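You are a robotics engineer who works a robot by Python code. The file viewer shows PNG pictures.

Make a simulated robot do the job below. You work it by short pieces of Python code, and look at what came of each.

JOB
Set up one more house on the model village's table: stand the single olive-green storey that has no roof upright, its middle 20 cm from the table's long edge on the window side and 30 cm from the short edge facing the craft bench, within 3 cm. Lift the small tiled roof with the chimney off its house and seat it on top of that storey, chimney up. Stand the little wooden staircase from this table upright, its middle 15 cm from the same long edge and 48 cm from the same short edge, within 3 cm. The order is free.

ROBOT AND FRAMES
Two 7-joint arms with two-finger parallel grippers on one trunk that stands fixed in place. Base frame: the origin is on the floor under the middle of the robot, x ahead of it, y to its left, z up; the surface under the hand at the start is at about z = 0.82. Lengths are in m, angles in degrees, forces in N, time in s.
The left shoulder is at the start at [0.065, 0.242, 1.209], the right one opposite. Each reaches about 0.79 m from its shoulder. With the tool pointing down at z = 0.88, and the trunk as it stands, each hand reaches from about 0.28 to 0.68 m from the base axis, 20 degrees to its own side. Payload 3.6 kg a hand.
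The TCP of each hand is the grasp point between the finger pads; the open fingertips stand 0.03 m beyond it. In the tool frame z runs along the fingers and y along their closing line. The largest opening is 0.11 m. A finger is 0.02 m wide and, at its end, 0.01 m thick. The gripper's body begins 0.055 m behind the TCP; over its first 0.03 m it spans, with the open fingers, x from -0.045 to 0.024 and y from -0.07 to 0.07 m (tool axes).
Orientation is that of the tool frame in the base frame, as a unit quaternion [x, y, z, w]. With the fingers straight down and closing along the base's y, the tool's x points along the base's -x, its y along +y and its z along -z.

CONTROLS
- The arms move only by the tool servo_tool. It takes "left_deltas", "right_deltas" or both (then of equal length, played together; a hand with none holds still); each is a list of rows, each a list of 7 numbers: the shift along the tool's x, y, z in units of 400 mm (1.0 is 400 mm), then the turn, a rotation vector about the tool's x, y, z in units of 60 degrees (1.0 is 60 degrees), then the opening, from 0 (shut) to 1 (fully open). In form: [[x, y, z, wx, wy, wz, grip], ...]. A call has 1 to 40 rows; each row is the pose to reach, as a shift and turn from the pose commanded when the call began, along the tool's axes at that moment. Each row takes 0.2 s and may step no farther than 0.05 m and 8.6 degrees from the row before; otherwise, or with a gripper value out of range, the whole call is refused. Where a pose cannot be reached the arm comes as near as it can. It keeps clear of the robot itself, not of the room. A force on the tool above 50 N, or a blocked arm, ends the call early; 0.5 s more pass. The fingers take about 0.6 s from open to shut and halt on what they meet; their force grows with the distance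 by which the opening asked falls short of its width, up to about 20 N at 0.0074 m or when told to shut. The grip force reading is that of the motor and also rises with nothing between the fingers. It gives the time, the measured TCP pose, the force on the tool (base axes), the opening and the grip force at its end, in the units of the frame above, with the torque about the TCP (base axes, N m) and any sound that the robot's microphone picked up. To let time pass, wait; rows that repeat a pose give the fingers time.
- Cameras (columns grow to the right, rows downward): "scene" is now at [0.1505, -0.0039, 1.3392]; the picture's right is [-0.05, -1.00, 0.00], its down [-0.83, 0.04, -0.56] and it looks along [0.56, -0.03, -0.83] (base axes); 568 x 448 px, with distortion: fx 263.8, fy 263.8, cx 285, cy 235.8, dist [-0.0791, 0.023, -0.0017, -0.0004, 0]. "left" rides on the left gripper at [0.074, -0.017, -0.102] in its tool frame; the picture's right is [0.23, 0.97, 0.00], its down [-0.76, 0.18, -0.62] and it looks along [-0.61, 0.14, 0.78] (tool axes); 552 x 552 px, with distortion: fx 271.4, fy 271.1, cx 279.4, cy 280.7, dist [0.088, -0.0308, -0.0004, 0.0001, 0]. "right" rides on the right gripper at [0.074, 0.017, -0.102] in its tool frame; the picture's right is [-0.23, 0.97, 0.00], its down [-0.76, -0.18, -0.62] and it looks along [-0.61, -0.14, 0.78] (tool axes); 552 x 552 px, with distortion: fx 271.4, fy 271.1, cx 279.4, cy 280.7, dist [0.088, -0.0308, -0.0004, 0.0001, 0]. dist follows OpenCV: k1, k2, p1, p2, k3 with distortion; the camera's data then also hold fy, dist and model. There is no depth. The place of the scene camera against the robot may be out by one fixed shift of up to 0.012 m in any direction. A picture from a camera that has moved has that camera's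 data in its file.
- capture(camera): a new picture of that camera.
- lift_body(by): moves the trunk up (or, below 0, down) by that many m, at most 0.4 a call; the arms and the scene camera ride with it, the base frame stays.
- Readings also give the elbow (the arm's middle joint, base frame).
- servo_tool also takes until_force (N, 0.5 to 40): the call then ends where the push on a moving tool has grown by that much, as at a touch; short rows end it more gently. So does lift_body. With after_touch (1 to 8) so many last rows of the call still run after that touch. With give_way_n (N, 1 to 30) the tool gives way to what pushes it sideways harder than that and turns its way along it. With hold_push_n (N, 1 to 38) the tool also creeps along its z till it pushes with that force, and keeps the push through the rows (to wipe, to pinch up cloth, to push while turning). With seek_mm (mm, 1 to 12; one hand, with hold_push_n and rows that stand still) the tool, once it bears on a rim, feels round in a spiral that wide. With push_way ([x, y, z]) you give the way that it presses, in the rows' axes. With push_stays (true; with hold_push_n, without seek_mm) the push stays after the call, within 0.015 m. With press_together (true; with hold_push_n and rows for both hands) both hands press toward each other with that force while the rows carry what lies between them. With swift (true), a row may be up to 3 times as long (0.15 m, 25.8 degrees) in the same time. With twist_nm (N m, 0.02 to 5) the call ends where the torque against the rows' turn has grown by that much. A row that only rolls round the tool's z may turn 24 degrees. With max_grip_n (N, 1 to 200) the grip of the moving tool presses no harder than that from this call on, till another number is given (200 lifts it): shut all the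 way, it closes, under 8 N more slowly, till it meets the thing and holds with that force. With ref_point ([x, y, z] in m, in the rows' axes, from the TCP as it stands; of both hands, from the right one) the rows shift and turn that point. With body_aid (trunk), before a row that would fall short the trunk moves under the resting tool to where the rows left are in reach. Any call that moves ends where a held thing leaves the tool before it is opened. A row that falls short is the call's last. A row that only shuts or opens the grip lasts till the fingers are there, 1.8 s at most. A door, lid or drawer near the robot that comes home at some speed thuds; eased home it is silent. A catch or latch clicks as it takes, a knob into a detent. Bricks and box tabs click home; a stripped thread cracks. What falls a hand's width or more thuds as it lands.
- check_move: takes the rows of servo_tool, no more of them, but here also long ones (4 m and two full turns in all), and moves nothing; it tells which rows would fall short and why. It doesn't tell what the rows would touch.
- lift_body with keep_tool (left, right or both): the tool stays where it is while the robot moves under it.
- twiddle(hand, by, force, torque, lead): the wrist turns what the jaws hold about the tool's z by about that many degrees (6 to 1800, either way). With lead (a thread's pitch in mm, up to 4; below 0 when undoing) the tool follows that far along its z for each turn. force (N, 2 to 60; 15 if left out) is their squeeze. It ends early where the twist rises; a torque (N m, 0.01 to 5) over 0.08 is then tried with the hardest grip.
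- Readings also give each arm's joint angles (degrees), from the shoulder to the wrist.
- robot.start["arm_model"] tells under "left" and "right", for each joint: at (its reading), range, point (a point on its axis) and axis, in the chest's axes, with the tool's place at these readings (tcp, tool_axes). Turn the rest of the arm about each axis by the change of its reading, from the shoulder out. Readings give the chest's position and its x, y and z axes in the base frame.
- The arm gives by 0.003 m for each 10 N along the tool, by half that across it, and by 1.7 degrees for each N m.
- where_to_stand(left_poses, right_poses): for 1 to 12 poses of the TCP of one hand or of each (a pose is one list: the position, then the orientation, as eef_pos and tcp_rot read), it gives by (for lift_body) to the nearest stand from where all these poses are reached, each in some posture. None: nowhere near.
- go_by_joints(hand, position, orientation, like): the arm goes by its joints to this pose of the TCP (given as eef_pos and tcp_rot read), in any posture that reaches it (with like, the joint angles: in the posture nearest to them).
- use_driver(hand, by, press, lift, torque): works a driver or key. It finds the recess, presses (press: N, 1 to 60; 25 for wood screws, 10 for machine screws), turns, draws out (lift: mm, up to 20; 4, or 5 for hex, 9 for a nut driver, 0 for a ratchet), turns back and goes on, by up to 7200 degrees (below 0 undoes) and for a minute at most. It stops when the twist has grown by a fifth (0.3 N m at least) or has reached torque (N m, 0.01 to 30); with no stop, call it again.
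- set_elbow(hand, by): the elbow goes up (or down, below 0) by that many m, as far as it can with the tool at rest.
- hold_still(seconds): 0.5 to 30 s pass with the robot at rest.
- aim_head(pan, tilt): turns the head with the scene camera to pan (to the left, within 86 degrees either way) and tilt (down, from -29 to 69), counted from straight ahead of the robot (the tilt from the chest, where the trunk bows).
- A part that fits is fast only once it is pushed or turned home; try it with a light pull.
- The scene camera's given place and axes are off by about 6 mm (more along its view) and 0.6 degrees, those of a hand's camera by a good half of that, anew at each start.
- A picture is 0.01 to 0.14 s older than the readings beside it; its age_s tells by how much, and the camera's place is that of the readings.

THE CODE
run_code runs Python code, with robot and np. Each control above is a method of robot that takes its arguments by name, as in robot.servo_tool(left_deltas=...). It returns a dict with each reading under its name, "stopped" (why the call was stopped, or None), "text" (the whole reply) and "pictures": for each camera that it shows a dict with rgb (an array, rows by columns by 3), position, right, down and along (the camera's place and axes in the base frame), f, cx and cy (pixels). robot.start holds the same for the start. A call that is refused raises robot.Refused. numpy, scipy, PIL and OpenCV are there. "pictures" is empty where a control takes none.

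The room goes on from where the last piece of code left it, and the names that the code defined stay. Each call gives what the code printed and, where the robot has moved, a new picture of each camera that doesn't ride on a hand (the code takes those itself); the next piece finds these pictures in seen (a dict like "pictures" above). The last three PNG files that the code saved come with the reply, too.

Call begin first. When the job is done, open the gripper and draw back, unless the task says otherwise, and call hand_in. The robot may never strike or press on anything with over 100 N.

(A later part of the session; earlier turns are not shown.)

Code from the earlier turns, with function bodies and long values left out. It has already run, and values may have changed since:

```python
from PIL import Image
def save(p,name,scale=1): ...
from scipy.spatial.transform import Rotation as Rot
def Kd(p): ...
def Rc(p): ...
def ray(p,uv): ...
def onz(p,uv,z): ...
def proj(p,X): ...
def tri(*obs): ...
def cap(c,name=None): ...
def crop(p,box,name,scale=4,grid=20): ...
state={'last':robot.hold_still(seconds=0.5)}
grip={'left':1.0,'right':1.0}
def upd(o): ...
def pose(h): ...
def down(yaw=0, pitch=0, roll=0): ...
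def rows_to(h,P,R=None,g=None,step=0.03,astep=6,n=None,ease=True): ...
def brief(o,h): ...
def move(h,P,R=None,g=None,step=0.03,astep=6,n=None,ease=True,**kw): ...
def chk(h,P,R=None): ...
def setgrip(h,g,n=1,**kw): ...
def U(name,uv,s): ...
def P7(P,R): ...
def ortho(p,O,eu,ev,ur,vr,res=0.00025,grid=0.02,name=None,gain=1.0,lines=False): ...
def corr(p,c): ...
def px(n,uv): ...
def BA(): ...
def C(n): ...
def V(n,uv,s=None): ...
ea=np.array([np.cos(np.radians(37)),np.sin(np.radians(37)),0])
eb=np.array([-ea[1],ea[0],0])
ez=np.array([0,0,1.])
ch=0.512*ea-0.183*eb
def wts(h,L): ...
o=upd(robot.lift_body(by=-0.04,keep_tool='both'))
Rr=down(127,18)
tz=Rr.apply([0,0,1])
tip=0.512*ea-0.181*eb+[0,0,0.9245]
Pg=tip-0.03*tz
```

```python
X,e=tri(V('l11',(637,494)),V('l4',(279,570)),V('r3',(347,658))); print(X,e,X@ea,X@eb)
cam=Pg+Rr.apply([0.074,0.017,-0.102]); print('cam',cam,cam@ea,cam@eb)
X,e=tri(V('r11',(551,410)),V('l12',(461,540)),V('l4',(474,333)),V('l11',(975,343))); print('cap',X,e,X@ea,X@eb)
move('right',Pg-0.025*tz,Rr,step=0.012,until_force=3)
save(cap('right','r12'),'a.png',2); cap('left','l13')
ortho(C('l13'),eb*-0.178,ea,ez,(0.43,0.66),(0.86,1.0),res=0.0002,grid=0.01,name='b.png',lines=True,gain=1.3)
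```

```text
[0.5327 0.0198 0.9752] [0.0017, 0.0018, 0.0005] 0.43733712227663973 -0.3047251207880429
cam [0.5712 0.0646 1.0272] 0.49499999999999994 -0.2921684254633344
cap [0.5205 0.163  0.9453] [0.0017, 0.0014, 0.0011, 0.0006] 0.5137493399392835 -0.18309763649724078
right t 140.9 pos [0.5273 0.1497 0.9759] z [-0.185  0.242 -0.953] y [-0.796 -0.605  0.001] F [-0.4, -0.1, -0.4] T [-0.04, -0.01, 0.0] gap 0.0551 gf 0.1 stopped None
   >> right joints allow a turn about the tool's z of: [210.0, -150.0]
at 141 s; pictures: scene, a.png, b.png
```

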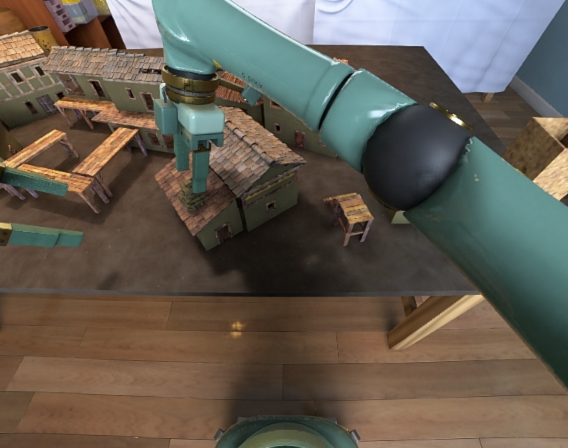

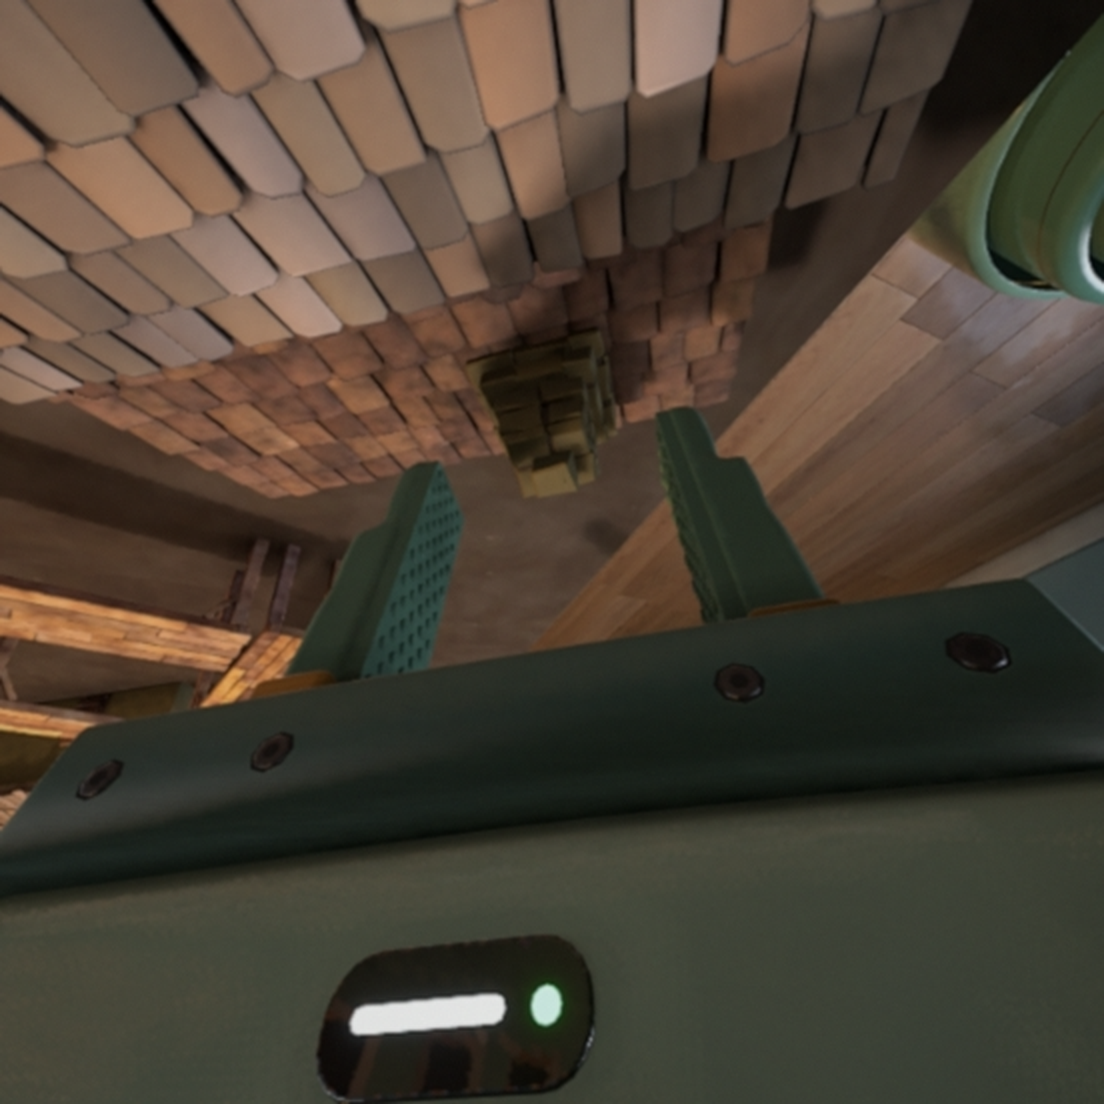

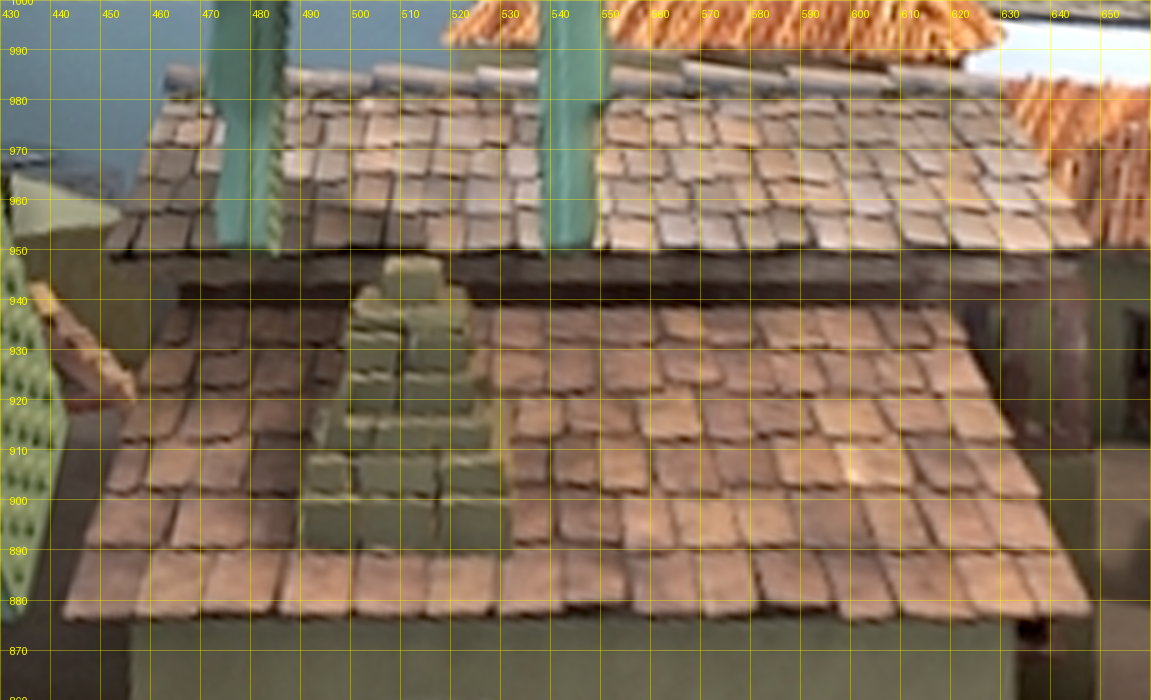

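```python
move('right',Pg+0.0008*ea,Rr,step=0.008,until_force=3,g=0.42)
save(cap('right','r13'),'a.png',2); cap('left','l14')
ortho(C('l14'),eb*-0.178,ea,ez,(0.43,0.66),(0.86,1.0),res=0.0002,grid=0.01,name='b.png',lines=True,gain=1.3)
```

```text
right t 142.4 pos [0.5252 0.1569 0.9545] z [-0.187  0.249 -0.95 ] y [-0.796 -0.605 -0.002] F [-0.7, -0.2, -0.6] T [0.0, -0.01, 0.0] gap 0.0459 gf 0.1 stopped None
   >> right joints allow a turn about the tool's z of: [220.0, -150.0]
at 142 s; pictures: scene, a.png, b.png
```

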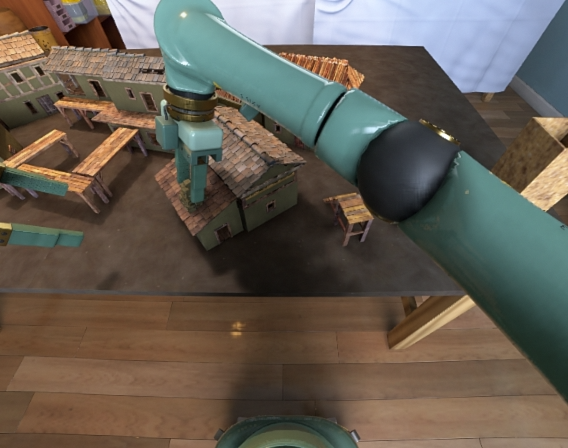

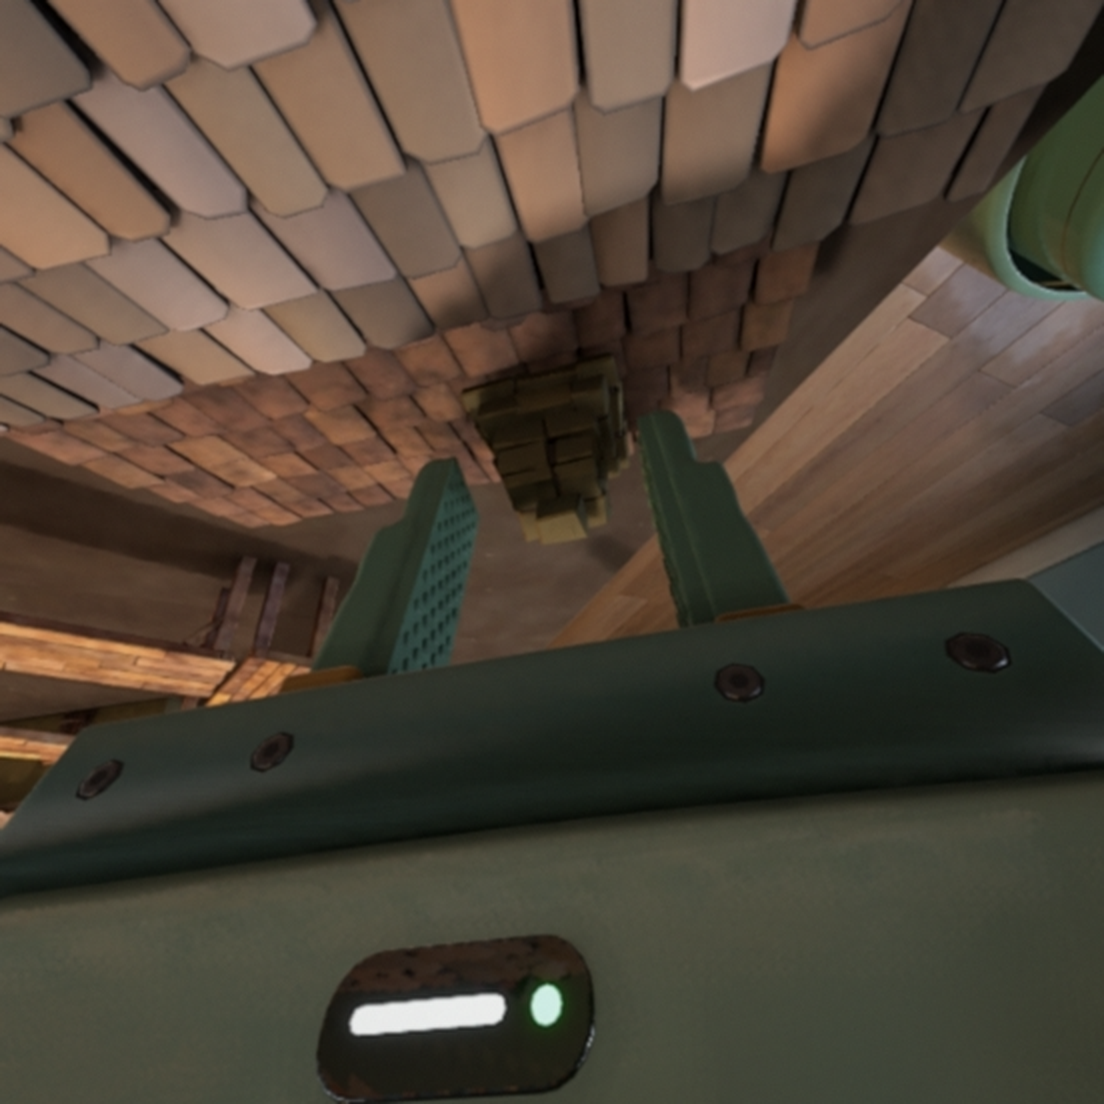

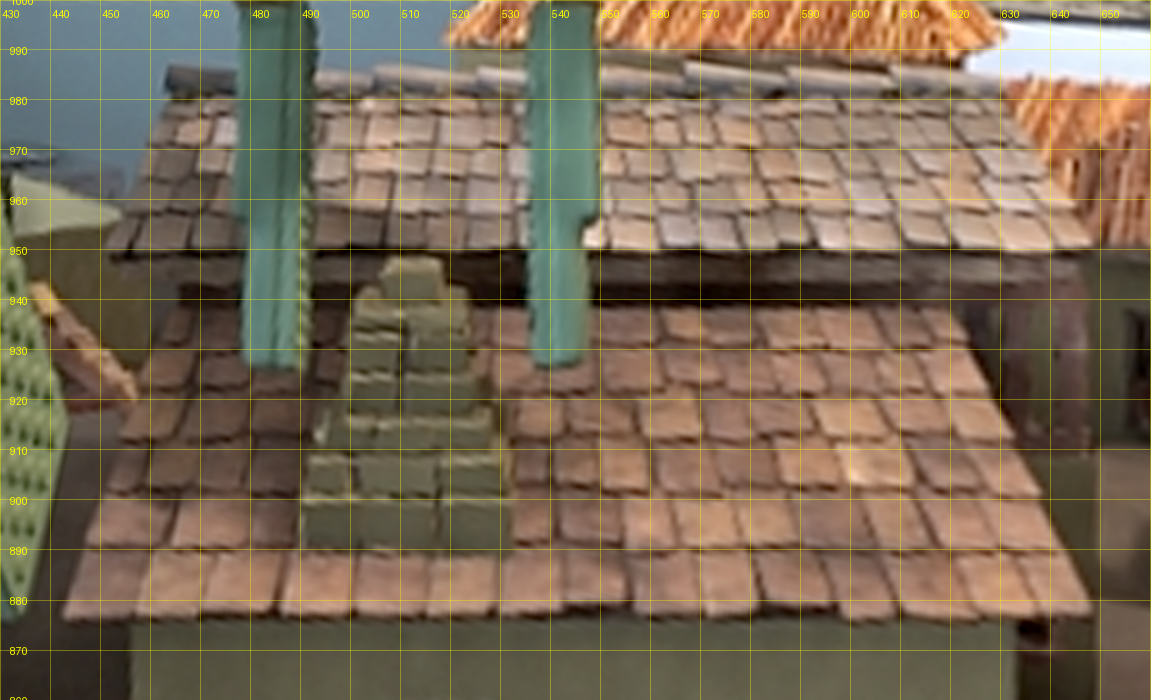

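```python
p,_=pose('right')
move('right',p+[0,0,-0.003]-0.001*ea,Rr,n=3,ease=False)
rows=[[0,0,0,0,0,0,g] for g in (0.36,0.31,0.27,0.24,0.21,0.18,0.14,0.1,0.1,0.1)]
o=upd(robot.servo_tool(right_deltas=rows,max_grip_n=16)); grip['right']=0.1; brief(o,'right')
o=upd(robot.hold_still(seconds=1)); brief(o,'right')
Gp,GR=pose('right')
save(cap('right','r14'),'a.png',2); cap('left','l15')
ortho(C('l15'),eb*-0.178,ea,ez,(0.43,0.66),(0.86,1.0),res=0.0002,grid=0.01,name='b.png',lines=True,gain=1.3)
```

```text
right t 143.2 pos [0.5242 0.1554 0.9512] z [-0.184  0.25  -0.951] y [-0.803 -0.596 -0.001] F [-0.1, -0.9, 0.2] T [-0.01, 0.03, 0.01] gap 0.0459 gf 0.1 stopped None
   >> right joints allow a turn about the tool's z of: [220.0, -150.0]
right t 146.0 pos [0.5244 0.1555 0.951 ] z [-0.184  0.25  -0.951] y [-0.802 -0.597 -0.001] F [-0.5, -0.9, 1.2] T [0.01, -0.02, 0.0] gap 0.0322 gf 15.4 stopped None
   >> right joints allow a turn about the tool's z of: [220.0, -150.0]
right t 147.0 pos [0.5244 0.1555 0.951 ] z [-0.184  0.25  -0.951] y [-0.802 -0.597 -0.001] F [-0.8, 0.4, 0.7] T [0.01, -0.02, 0.01] gap 0.0322 gf 14.8 stopped None
at 147 s; pictures: scene, a.png, b.png
```

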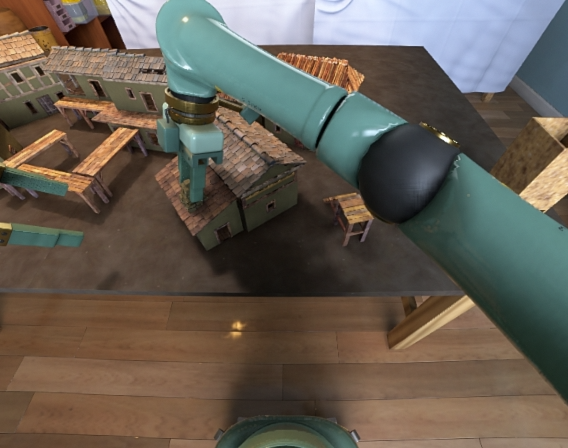

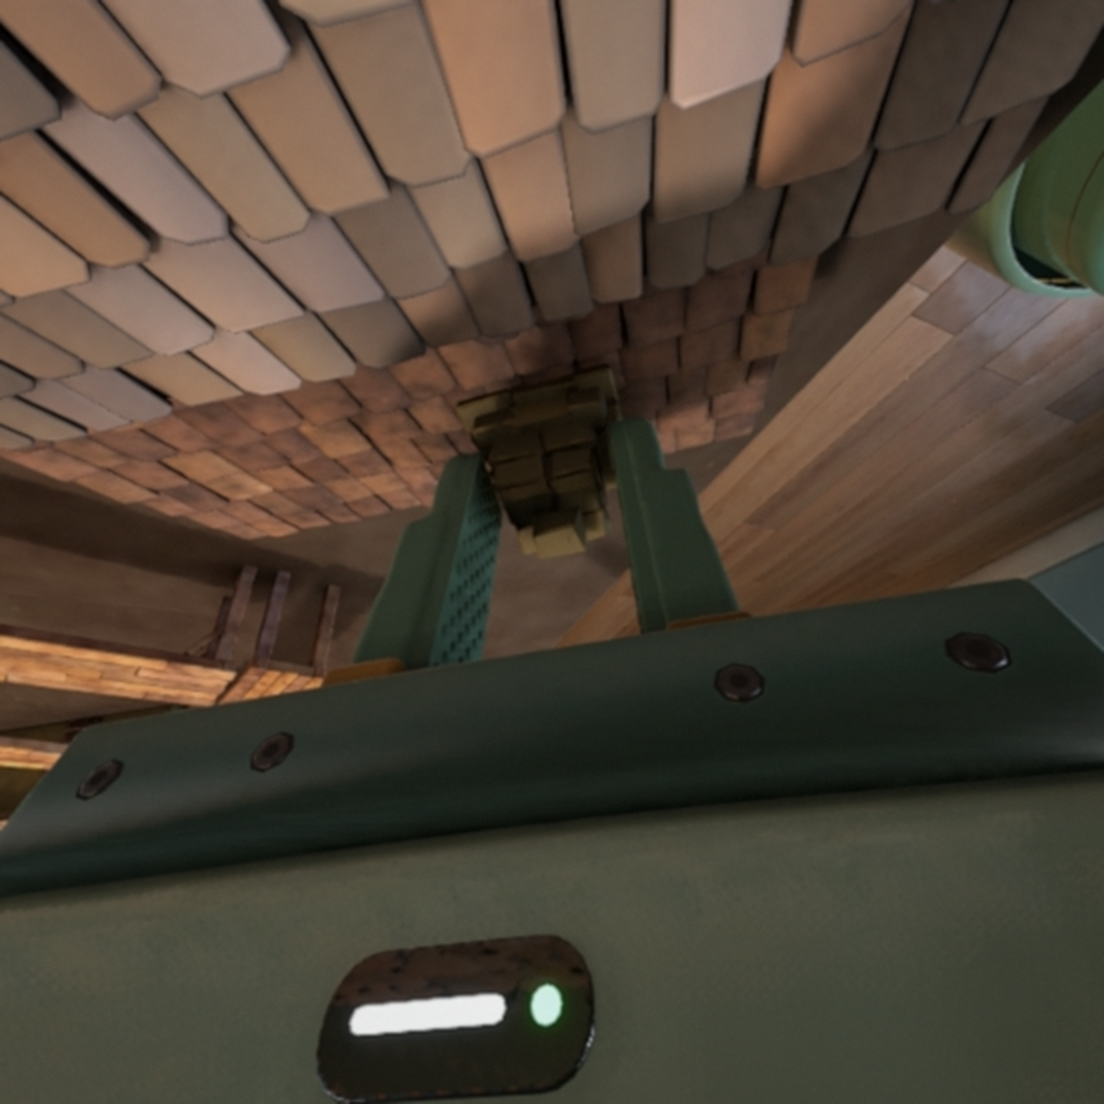

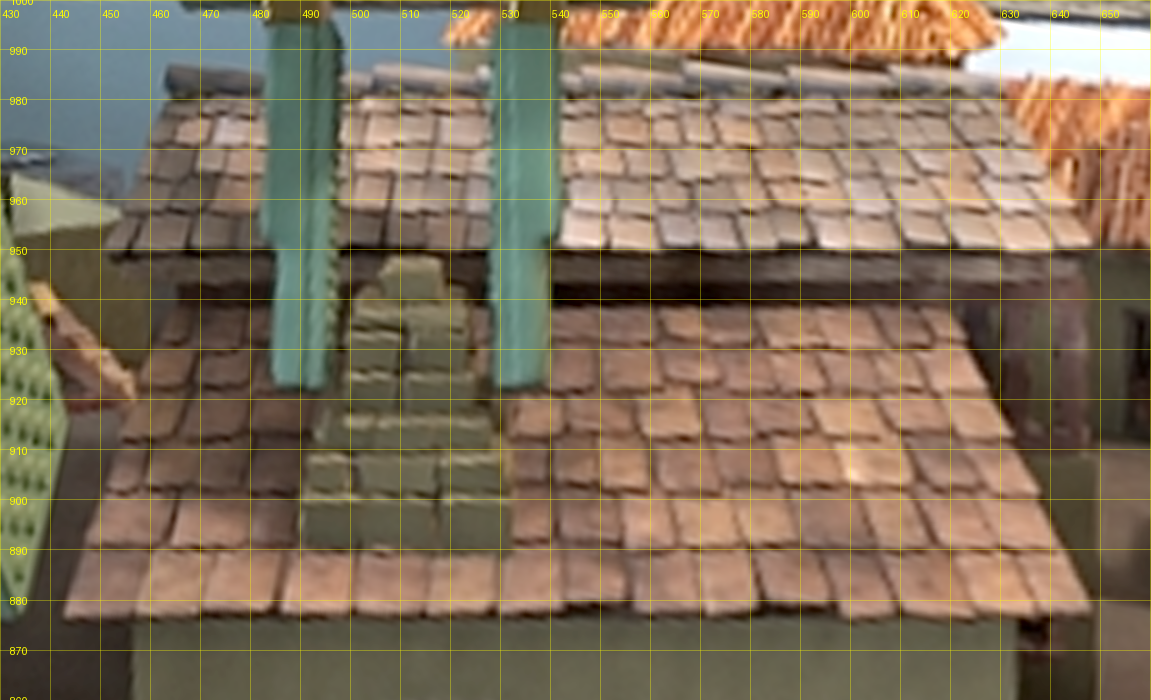

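```python
setgrip('right',0.38,n=3)
p,_=pose('right')
move('right',p+[0,0,0.0035],Rr,n=3,ease=False)
rows=[[0,0,0,0,0,0,g] for g in (0.34,0.31,0.27,0.24,0.21,0.18,0.14,0.1,0.1,0.1)]
o=upd(robot.servo_tool(right_deltas=rows,max_grip_n=16)); grip['right']=0.1; brief(o,'right')
o=upd(robot.hold_still(seconds=1)); brief(o,'right')
Gp,GR=pose('right')
save(cap('right','r14'),'a.png',2); cap('left','l15')
ortho(C('l15'),eb*-0.178,ea,ez,(0.43,0.66),(0.86,1.0),res=0.0002,grid=0.01,name='b.png',lines=True,gain=1.3)
```

```text
right t 148.0 pos [0.524  0.1557 0.9514] z [-0.187  0.249 -0.95 ] y [-0.803 -0.596  0.002] F [0.5, 0.2, 0.0] T [0.0, 0.03, 0.03] gap 0.042 gf 0.1 stopped None
   >> right joints allow a turn about the tool's z of: [220.0, -150.0]
right t 148.8 pos [0.523  0.1559 0.9547] z [-0.183  0.245 -0.952] y [-0.798 -0.603 -0.002] F [-0.3, 0.3, 0.3] T [-0.01, -0.01, -0.03] gap 0.042 gf 0.1 stopped None
   >> right joints allow a turn about the tool's z of: [220.0, -150.0]
right t 151.2 pos [0.5244 0.1552 0.9539] z [-0.184  0.246 -0.952] y [-0.799 -0.601 -0.001] F [-0.7, 0.5, 2.0] T [0.05, -0.03, 0.03] gap 0.0253 gf 15.4 stopped None
   >> right joints allow a turn about the tool's z of: [220.0, -150.0]
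right t 152.2 pos [0.5245 0.1552 0.9538] z [-0.184  0.246 -0.952] y [-0.799 -0.601 -0.001] F [-0.5, 0.6, 1.5] T [-0.02, -0.04, 0.03] gap 0.0253 gf 14.8 stopped None
at 152 s; pictures: scene, a.png, b.png
```

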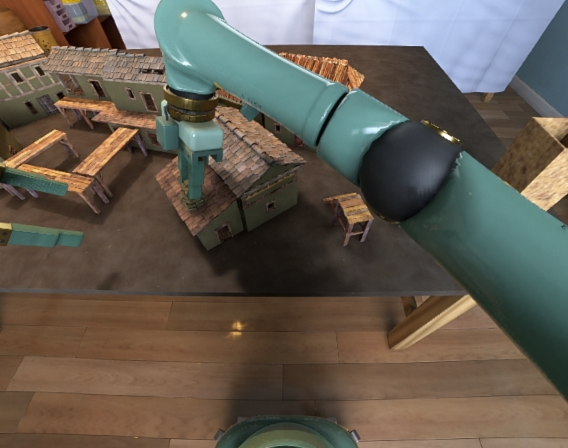

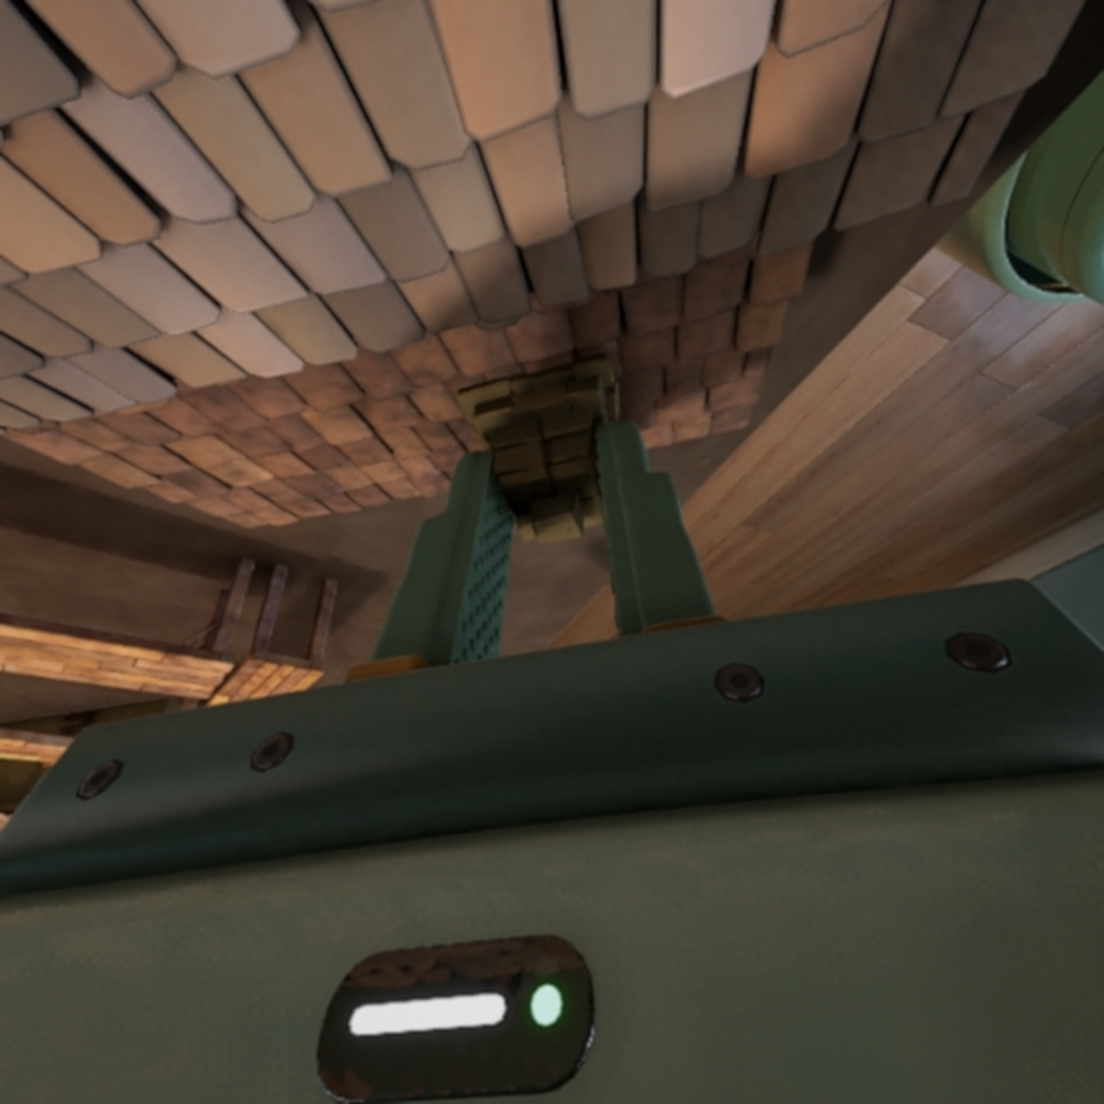

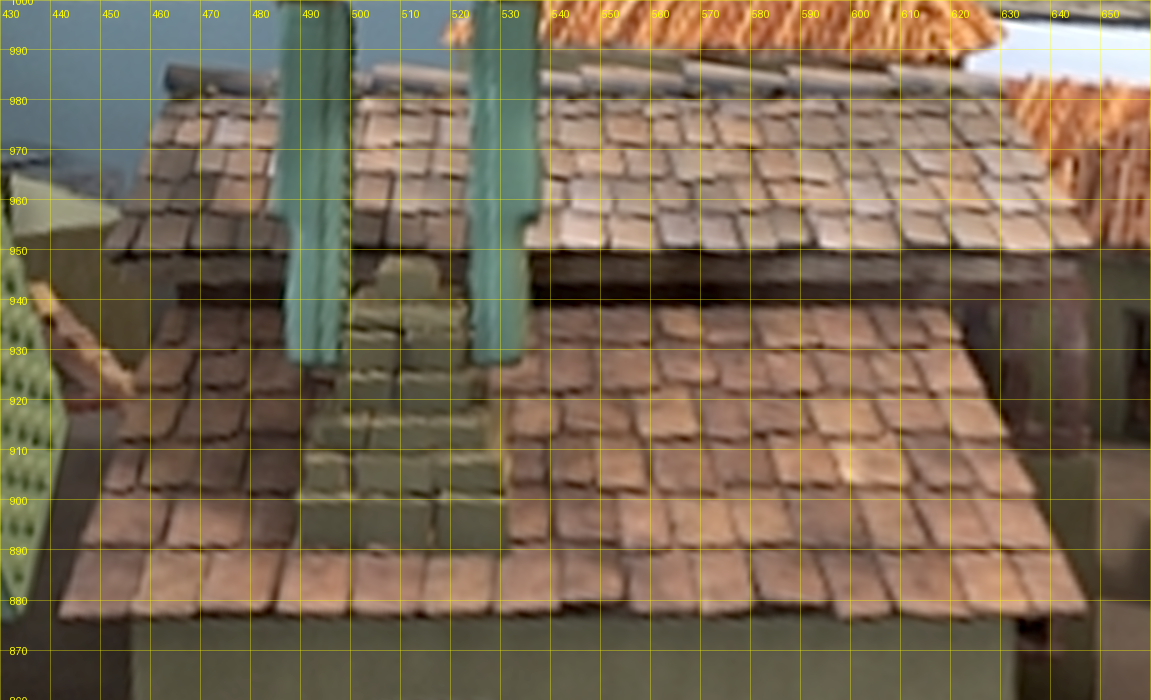

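```python
move('right',Gp+[0,0,0.0035],GR,n=4,ease=False,until_force=4)
cap('left','l16')
move('right',Gp+[0,0,0.004]+0.006*eb,GR,n=5,ease=False,until_force=3)
save(cap('right','r15'),'a.png',2); cap('left','l17')
ims=[ortho(C(n),eb*-0.158,ea,ez,(0.43,0.68),(0.81,0.97),res=0.00025,grid=0.01,lines=False,gain=1.3) for n in ('l15','l17')]
Image.fromarray(np.vstack([np.array(i) for i in ims])).save('b.png')
```

```text
right t 153.4 pos [0.5239 0.1555 0.9581] z [-0.185  0.245 -0.952] y [-0.799 -0.602  0.001] F [-0.9, -0.3, -0.3] T [0.04, 0.02, 0.01] gap 0.0253 gf 14.6 stopped None
   >> right joints allow a turn about the tool's z of: [210.0, -150.0]
right t 154.7 pos [0.521  0.1599 0.9571] z [-0.185  0.245 -0.952] y [-0.799 -0.602  0.001] F [-0.4, -0.7, -0.1] T [0.01, 0.0, -0.01] gap 0.0253 gf 14.4 stopped None
   >> right joints allow a turn about the tool's z of: [210.0, -150.0]
at 155 s; pictures: scene, a.png, b.png
```

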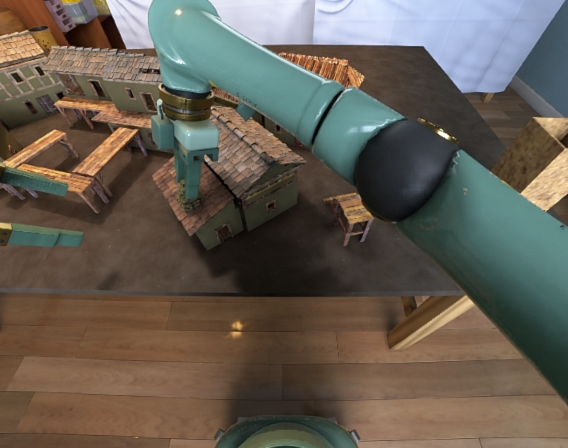

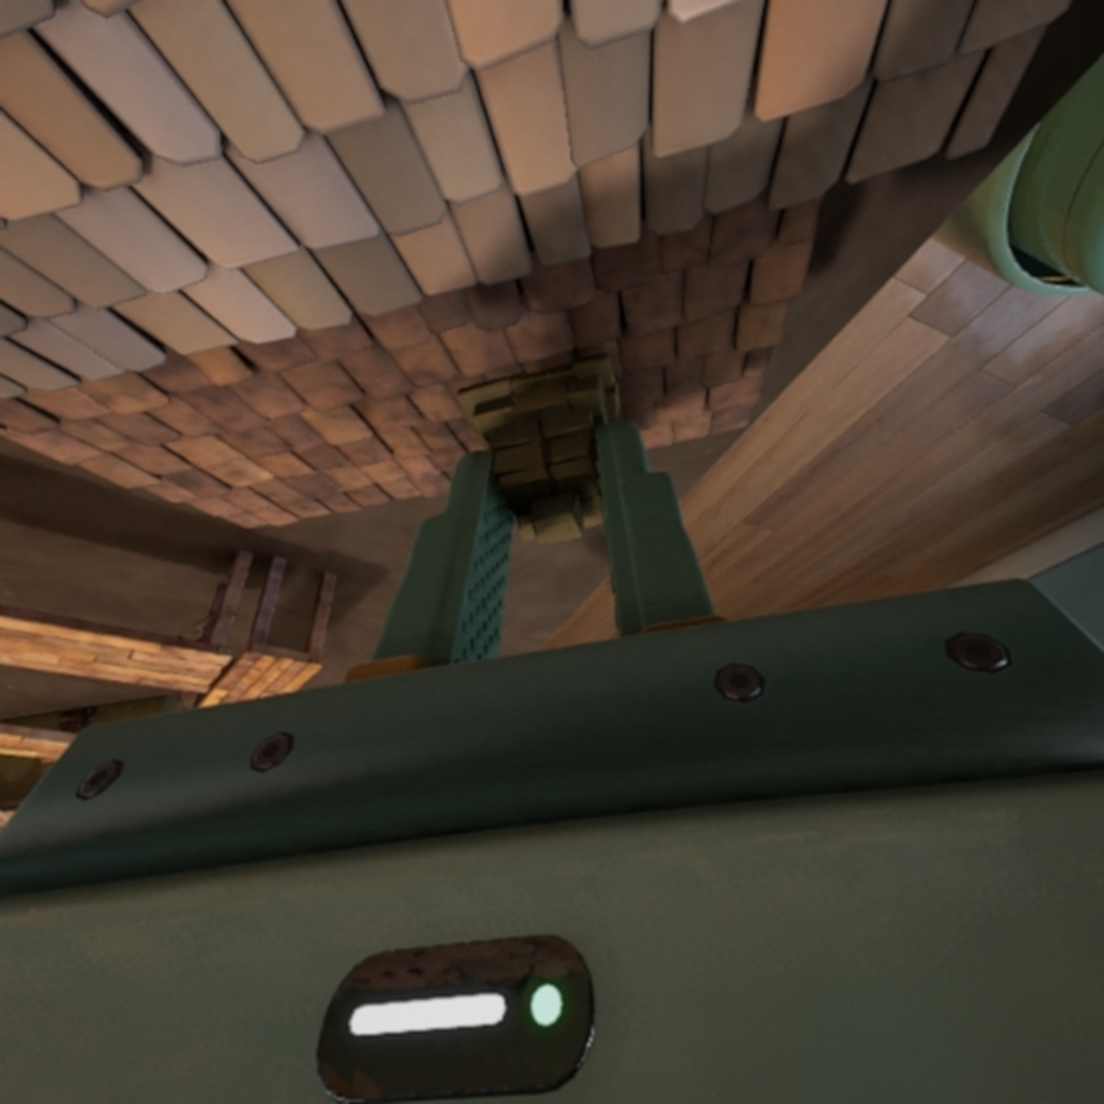

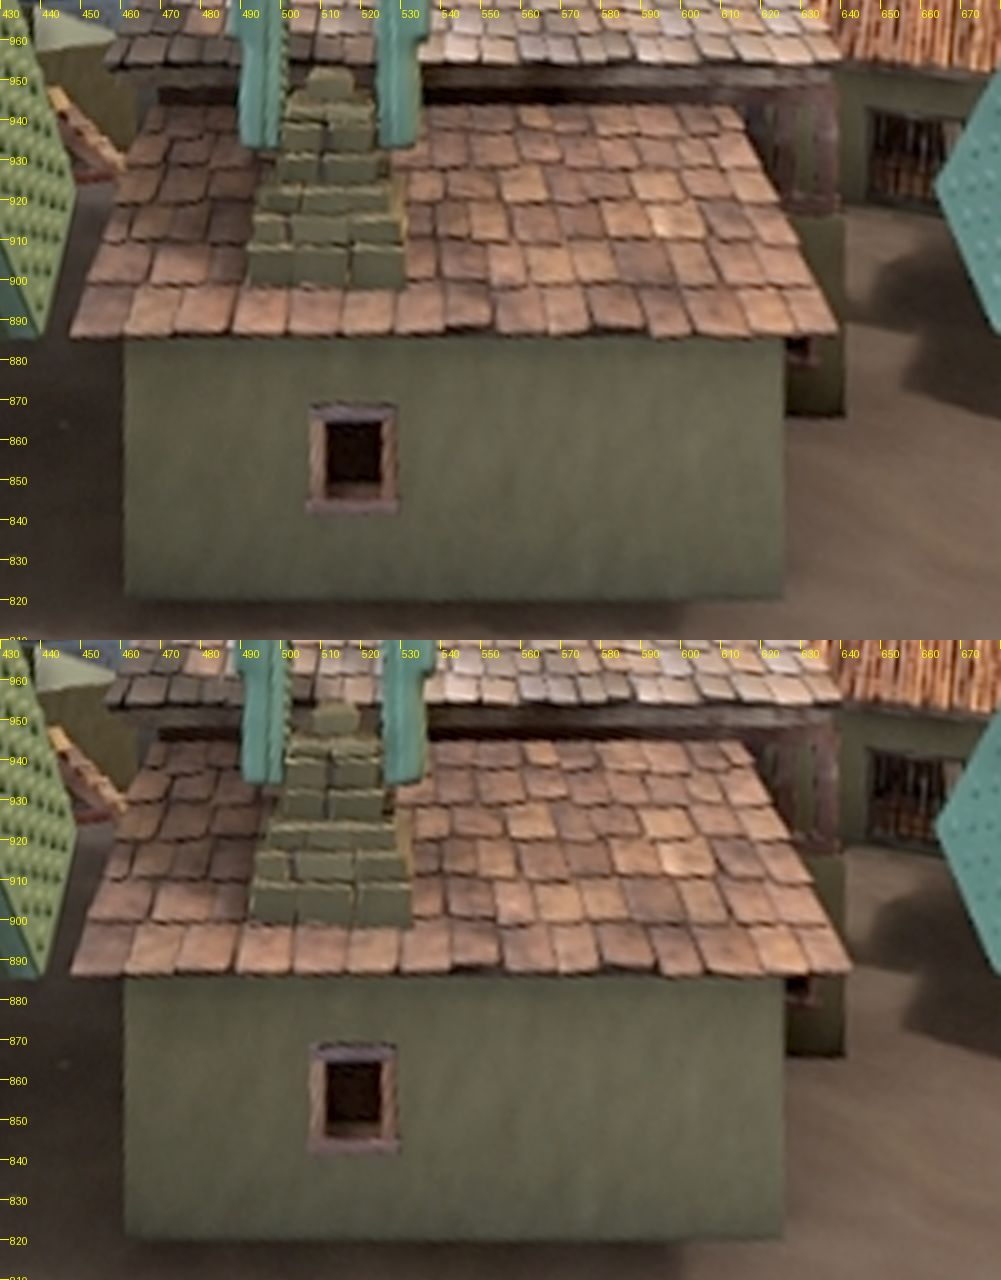

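```python
move('right',Gp+[0,0,0.007]+0.017*eb,GR,n=6,ease=False,until_force=3)
chk('right',Gp+[0,0,0.105]+0.017*eb,GR)
move('right',Gp+[0,0,0.04]+0.017*eb,GR,n=8,ease=False,until_force=3)
save(cap('right','r16'),'a.png',2); save(cap('left','l18'),'b.png',2)
print(state['last']['right_joint angles'])
```

```text
right t 156.3 pos [0.5157 0.1691 0.9616] z [-0.185  0.245 -0.952] y [-0.799 -0.602  0.001] F [-0.3, 0.2, 0.1] T [-0.01, 0.02, 0.0] gap 0.0253 gf 14.8 stopped None
   >> right joints allow a turn about the tool's z of: [210.0, -150.0]
every row is in reach
right t 158.3 pos [0.5124 0.1687 0.9935] z [-0.185  0.245 -0.952] y [-0.799 -0.602  0.001] F [-0.6, 0.6, 0.5] T [-0.01, -0.02, 0.01] gap 0.0253 gf 14.8 stopped None
   >> right joints allow a turn about the tool's z of: [210.0, -150.0]
[99.9, -20.9, -62.4, 43.3, 125.7, -123.3, -20.6]
at 158 s; pictures: scene, a.png, b.png
```

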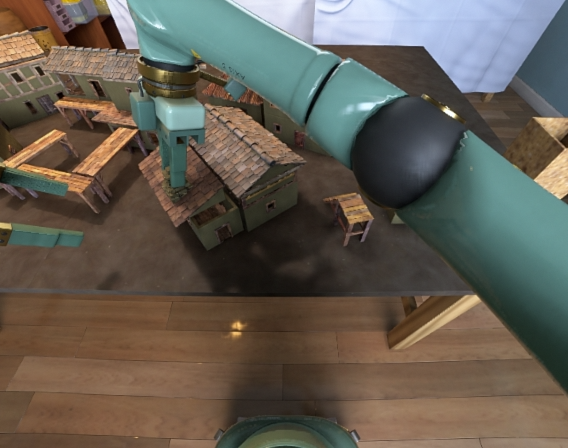

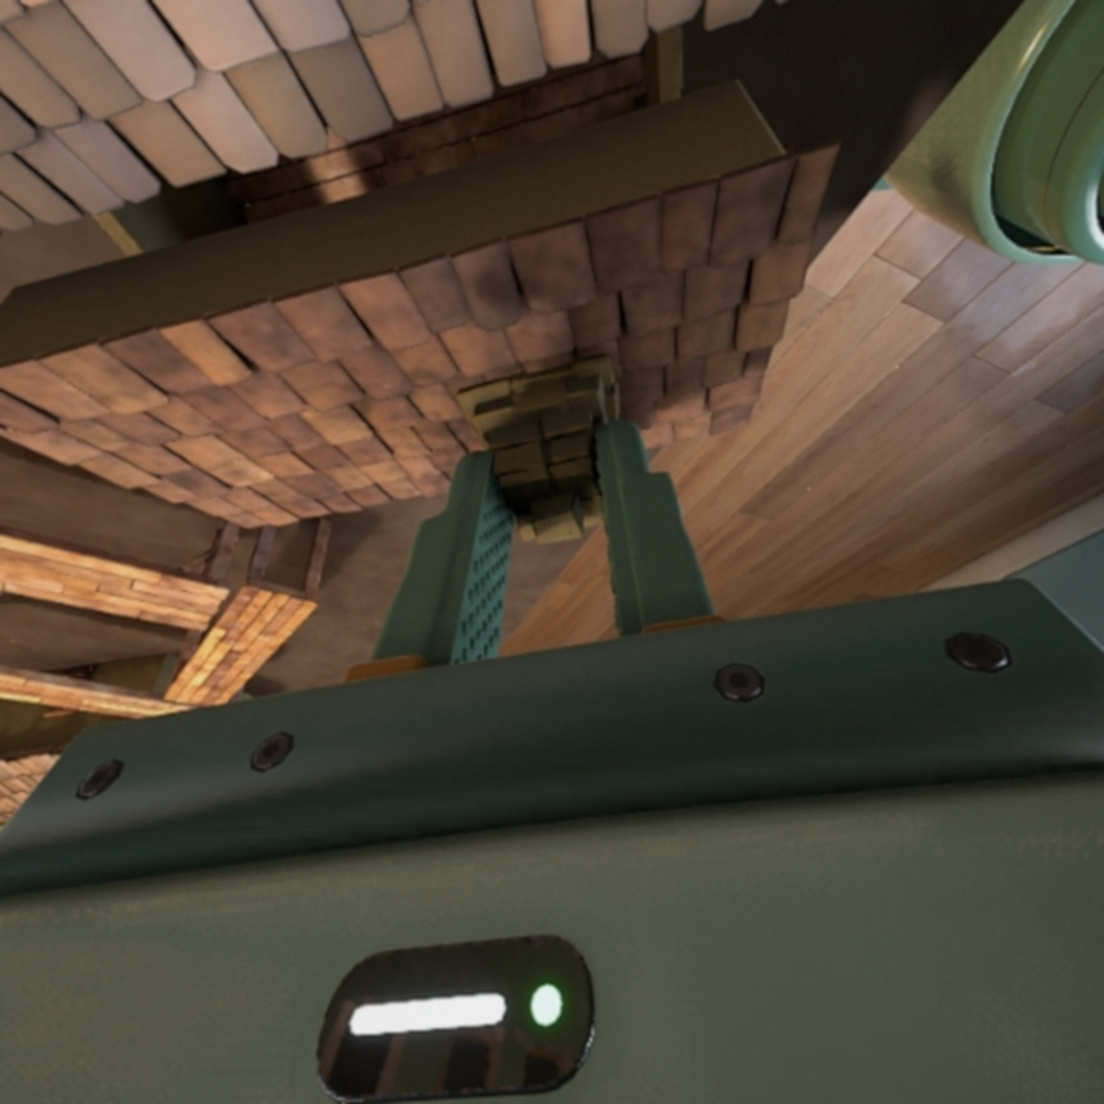

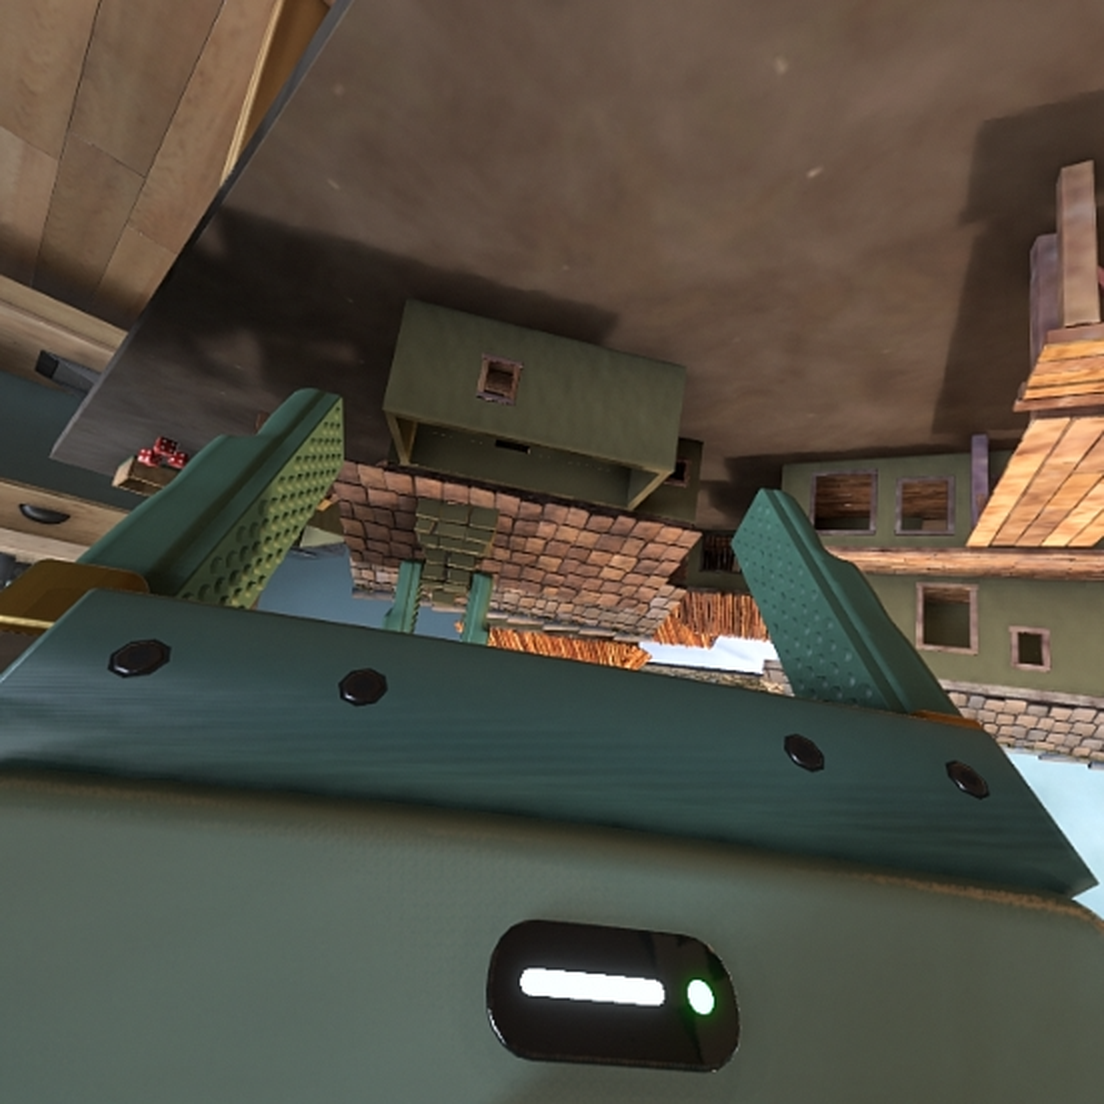

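```python
def Rz(a): return Rot.from_euler('z',a,degrees=True)
chk('right',Gp+[0,0,0.115]+0.015*eb,GR)
move('right',Gp+[0,0,0.115]+0.015*eb,GR,step=0.015)
save(cap('left','l19'),'b.png',1.5)
move('right',[0.49,0.0,1.075],Rz(-55)*GR,step=0.02,astep=4)
print(state['last']['right_joint angles'],state['last']['right_elbow'])
move('right',[0.52,-0.20,1.06],Rz(-126.4)*GR,step=0.02,astep=4)
print(state['last']['right_joint angles'],state['last']['right_elbow'])
save(cap('right','r17'),'a.png',2)
```

```text
every row is in reach
right t 160.5 pos [0.5162 0.1654 1.0693] z [-0.182  0.251 -0.951] y [-0.797 -0.604 -0.007] F [0.0, -0.4, -0.5] T [-0.03, -0.01, 0.01] gap 0.0253 gf 15.0 stopped None
   >> right joints allow a turn about the tool's z of: [200.0, -150.0]
right t 164.9 pos [0.4903 0.0004 1.0731] z [ 0.097  0.293 -0.951] y [-0.951  0.31  -0.002] F [0.7, 0.8, -0.1] T [0.02, -0.02, -0.01] gap 0.0253 gf 15.1 stopped None
   >> right joints allow a turn about the tool's z of: [170.0, -250.0]
[116.9, 20.3, -78.7, 97.3, 135.2, -104.1, 40.6] [0.3977, -0.3257, 1.1775]
right t 170.9 pos [ 0.5199 -0.2003  1.0629] z [ 0.312 -0.001 -0.95 ] y [-0.008  1.    -0.003] F [0.7, 0.5, -0.4] T [0.01, 0.0, -0.02] gap 0.0253 gf 15.0 stopped None
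   >> right joints allow a turn about the tool's z of: [100.0, -300.0]
[131.9, 46.1, -98.8, 111.4, 129.2, -104.4, 96.9] [0.3132, -0.4466, 1.2112]
at 171 s; pictures: scene, b.png, a.png
```

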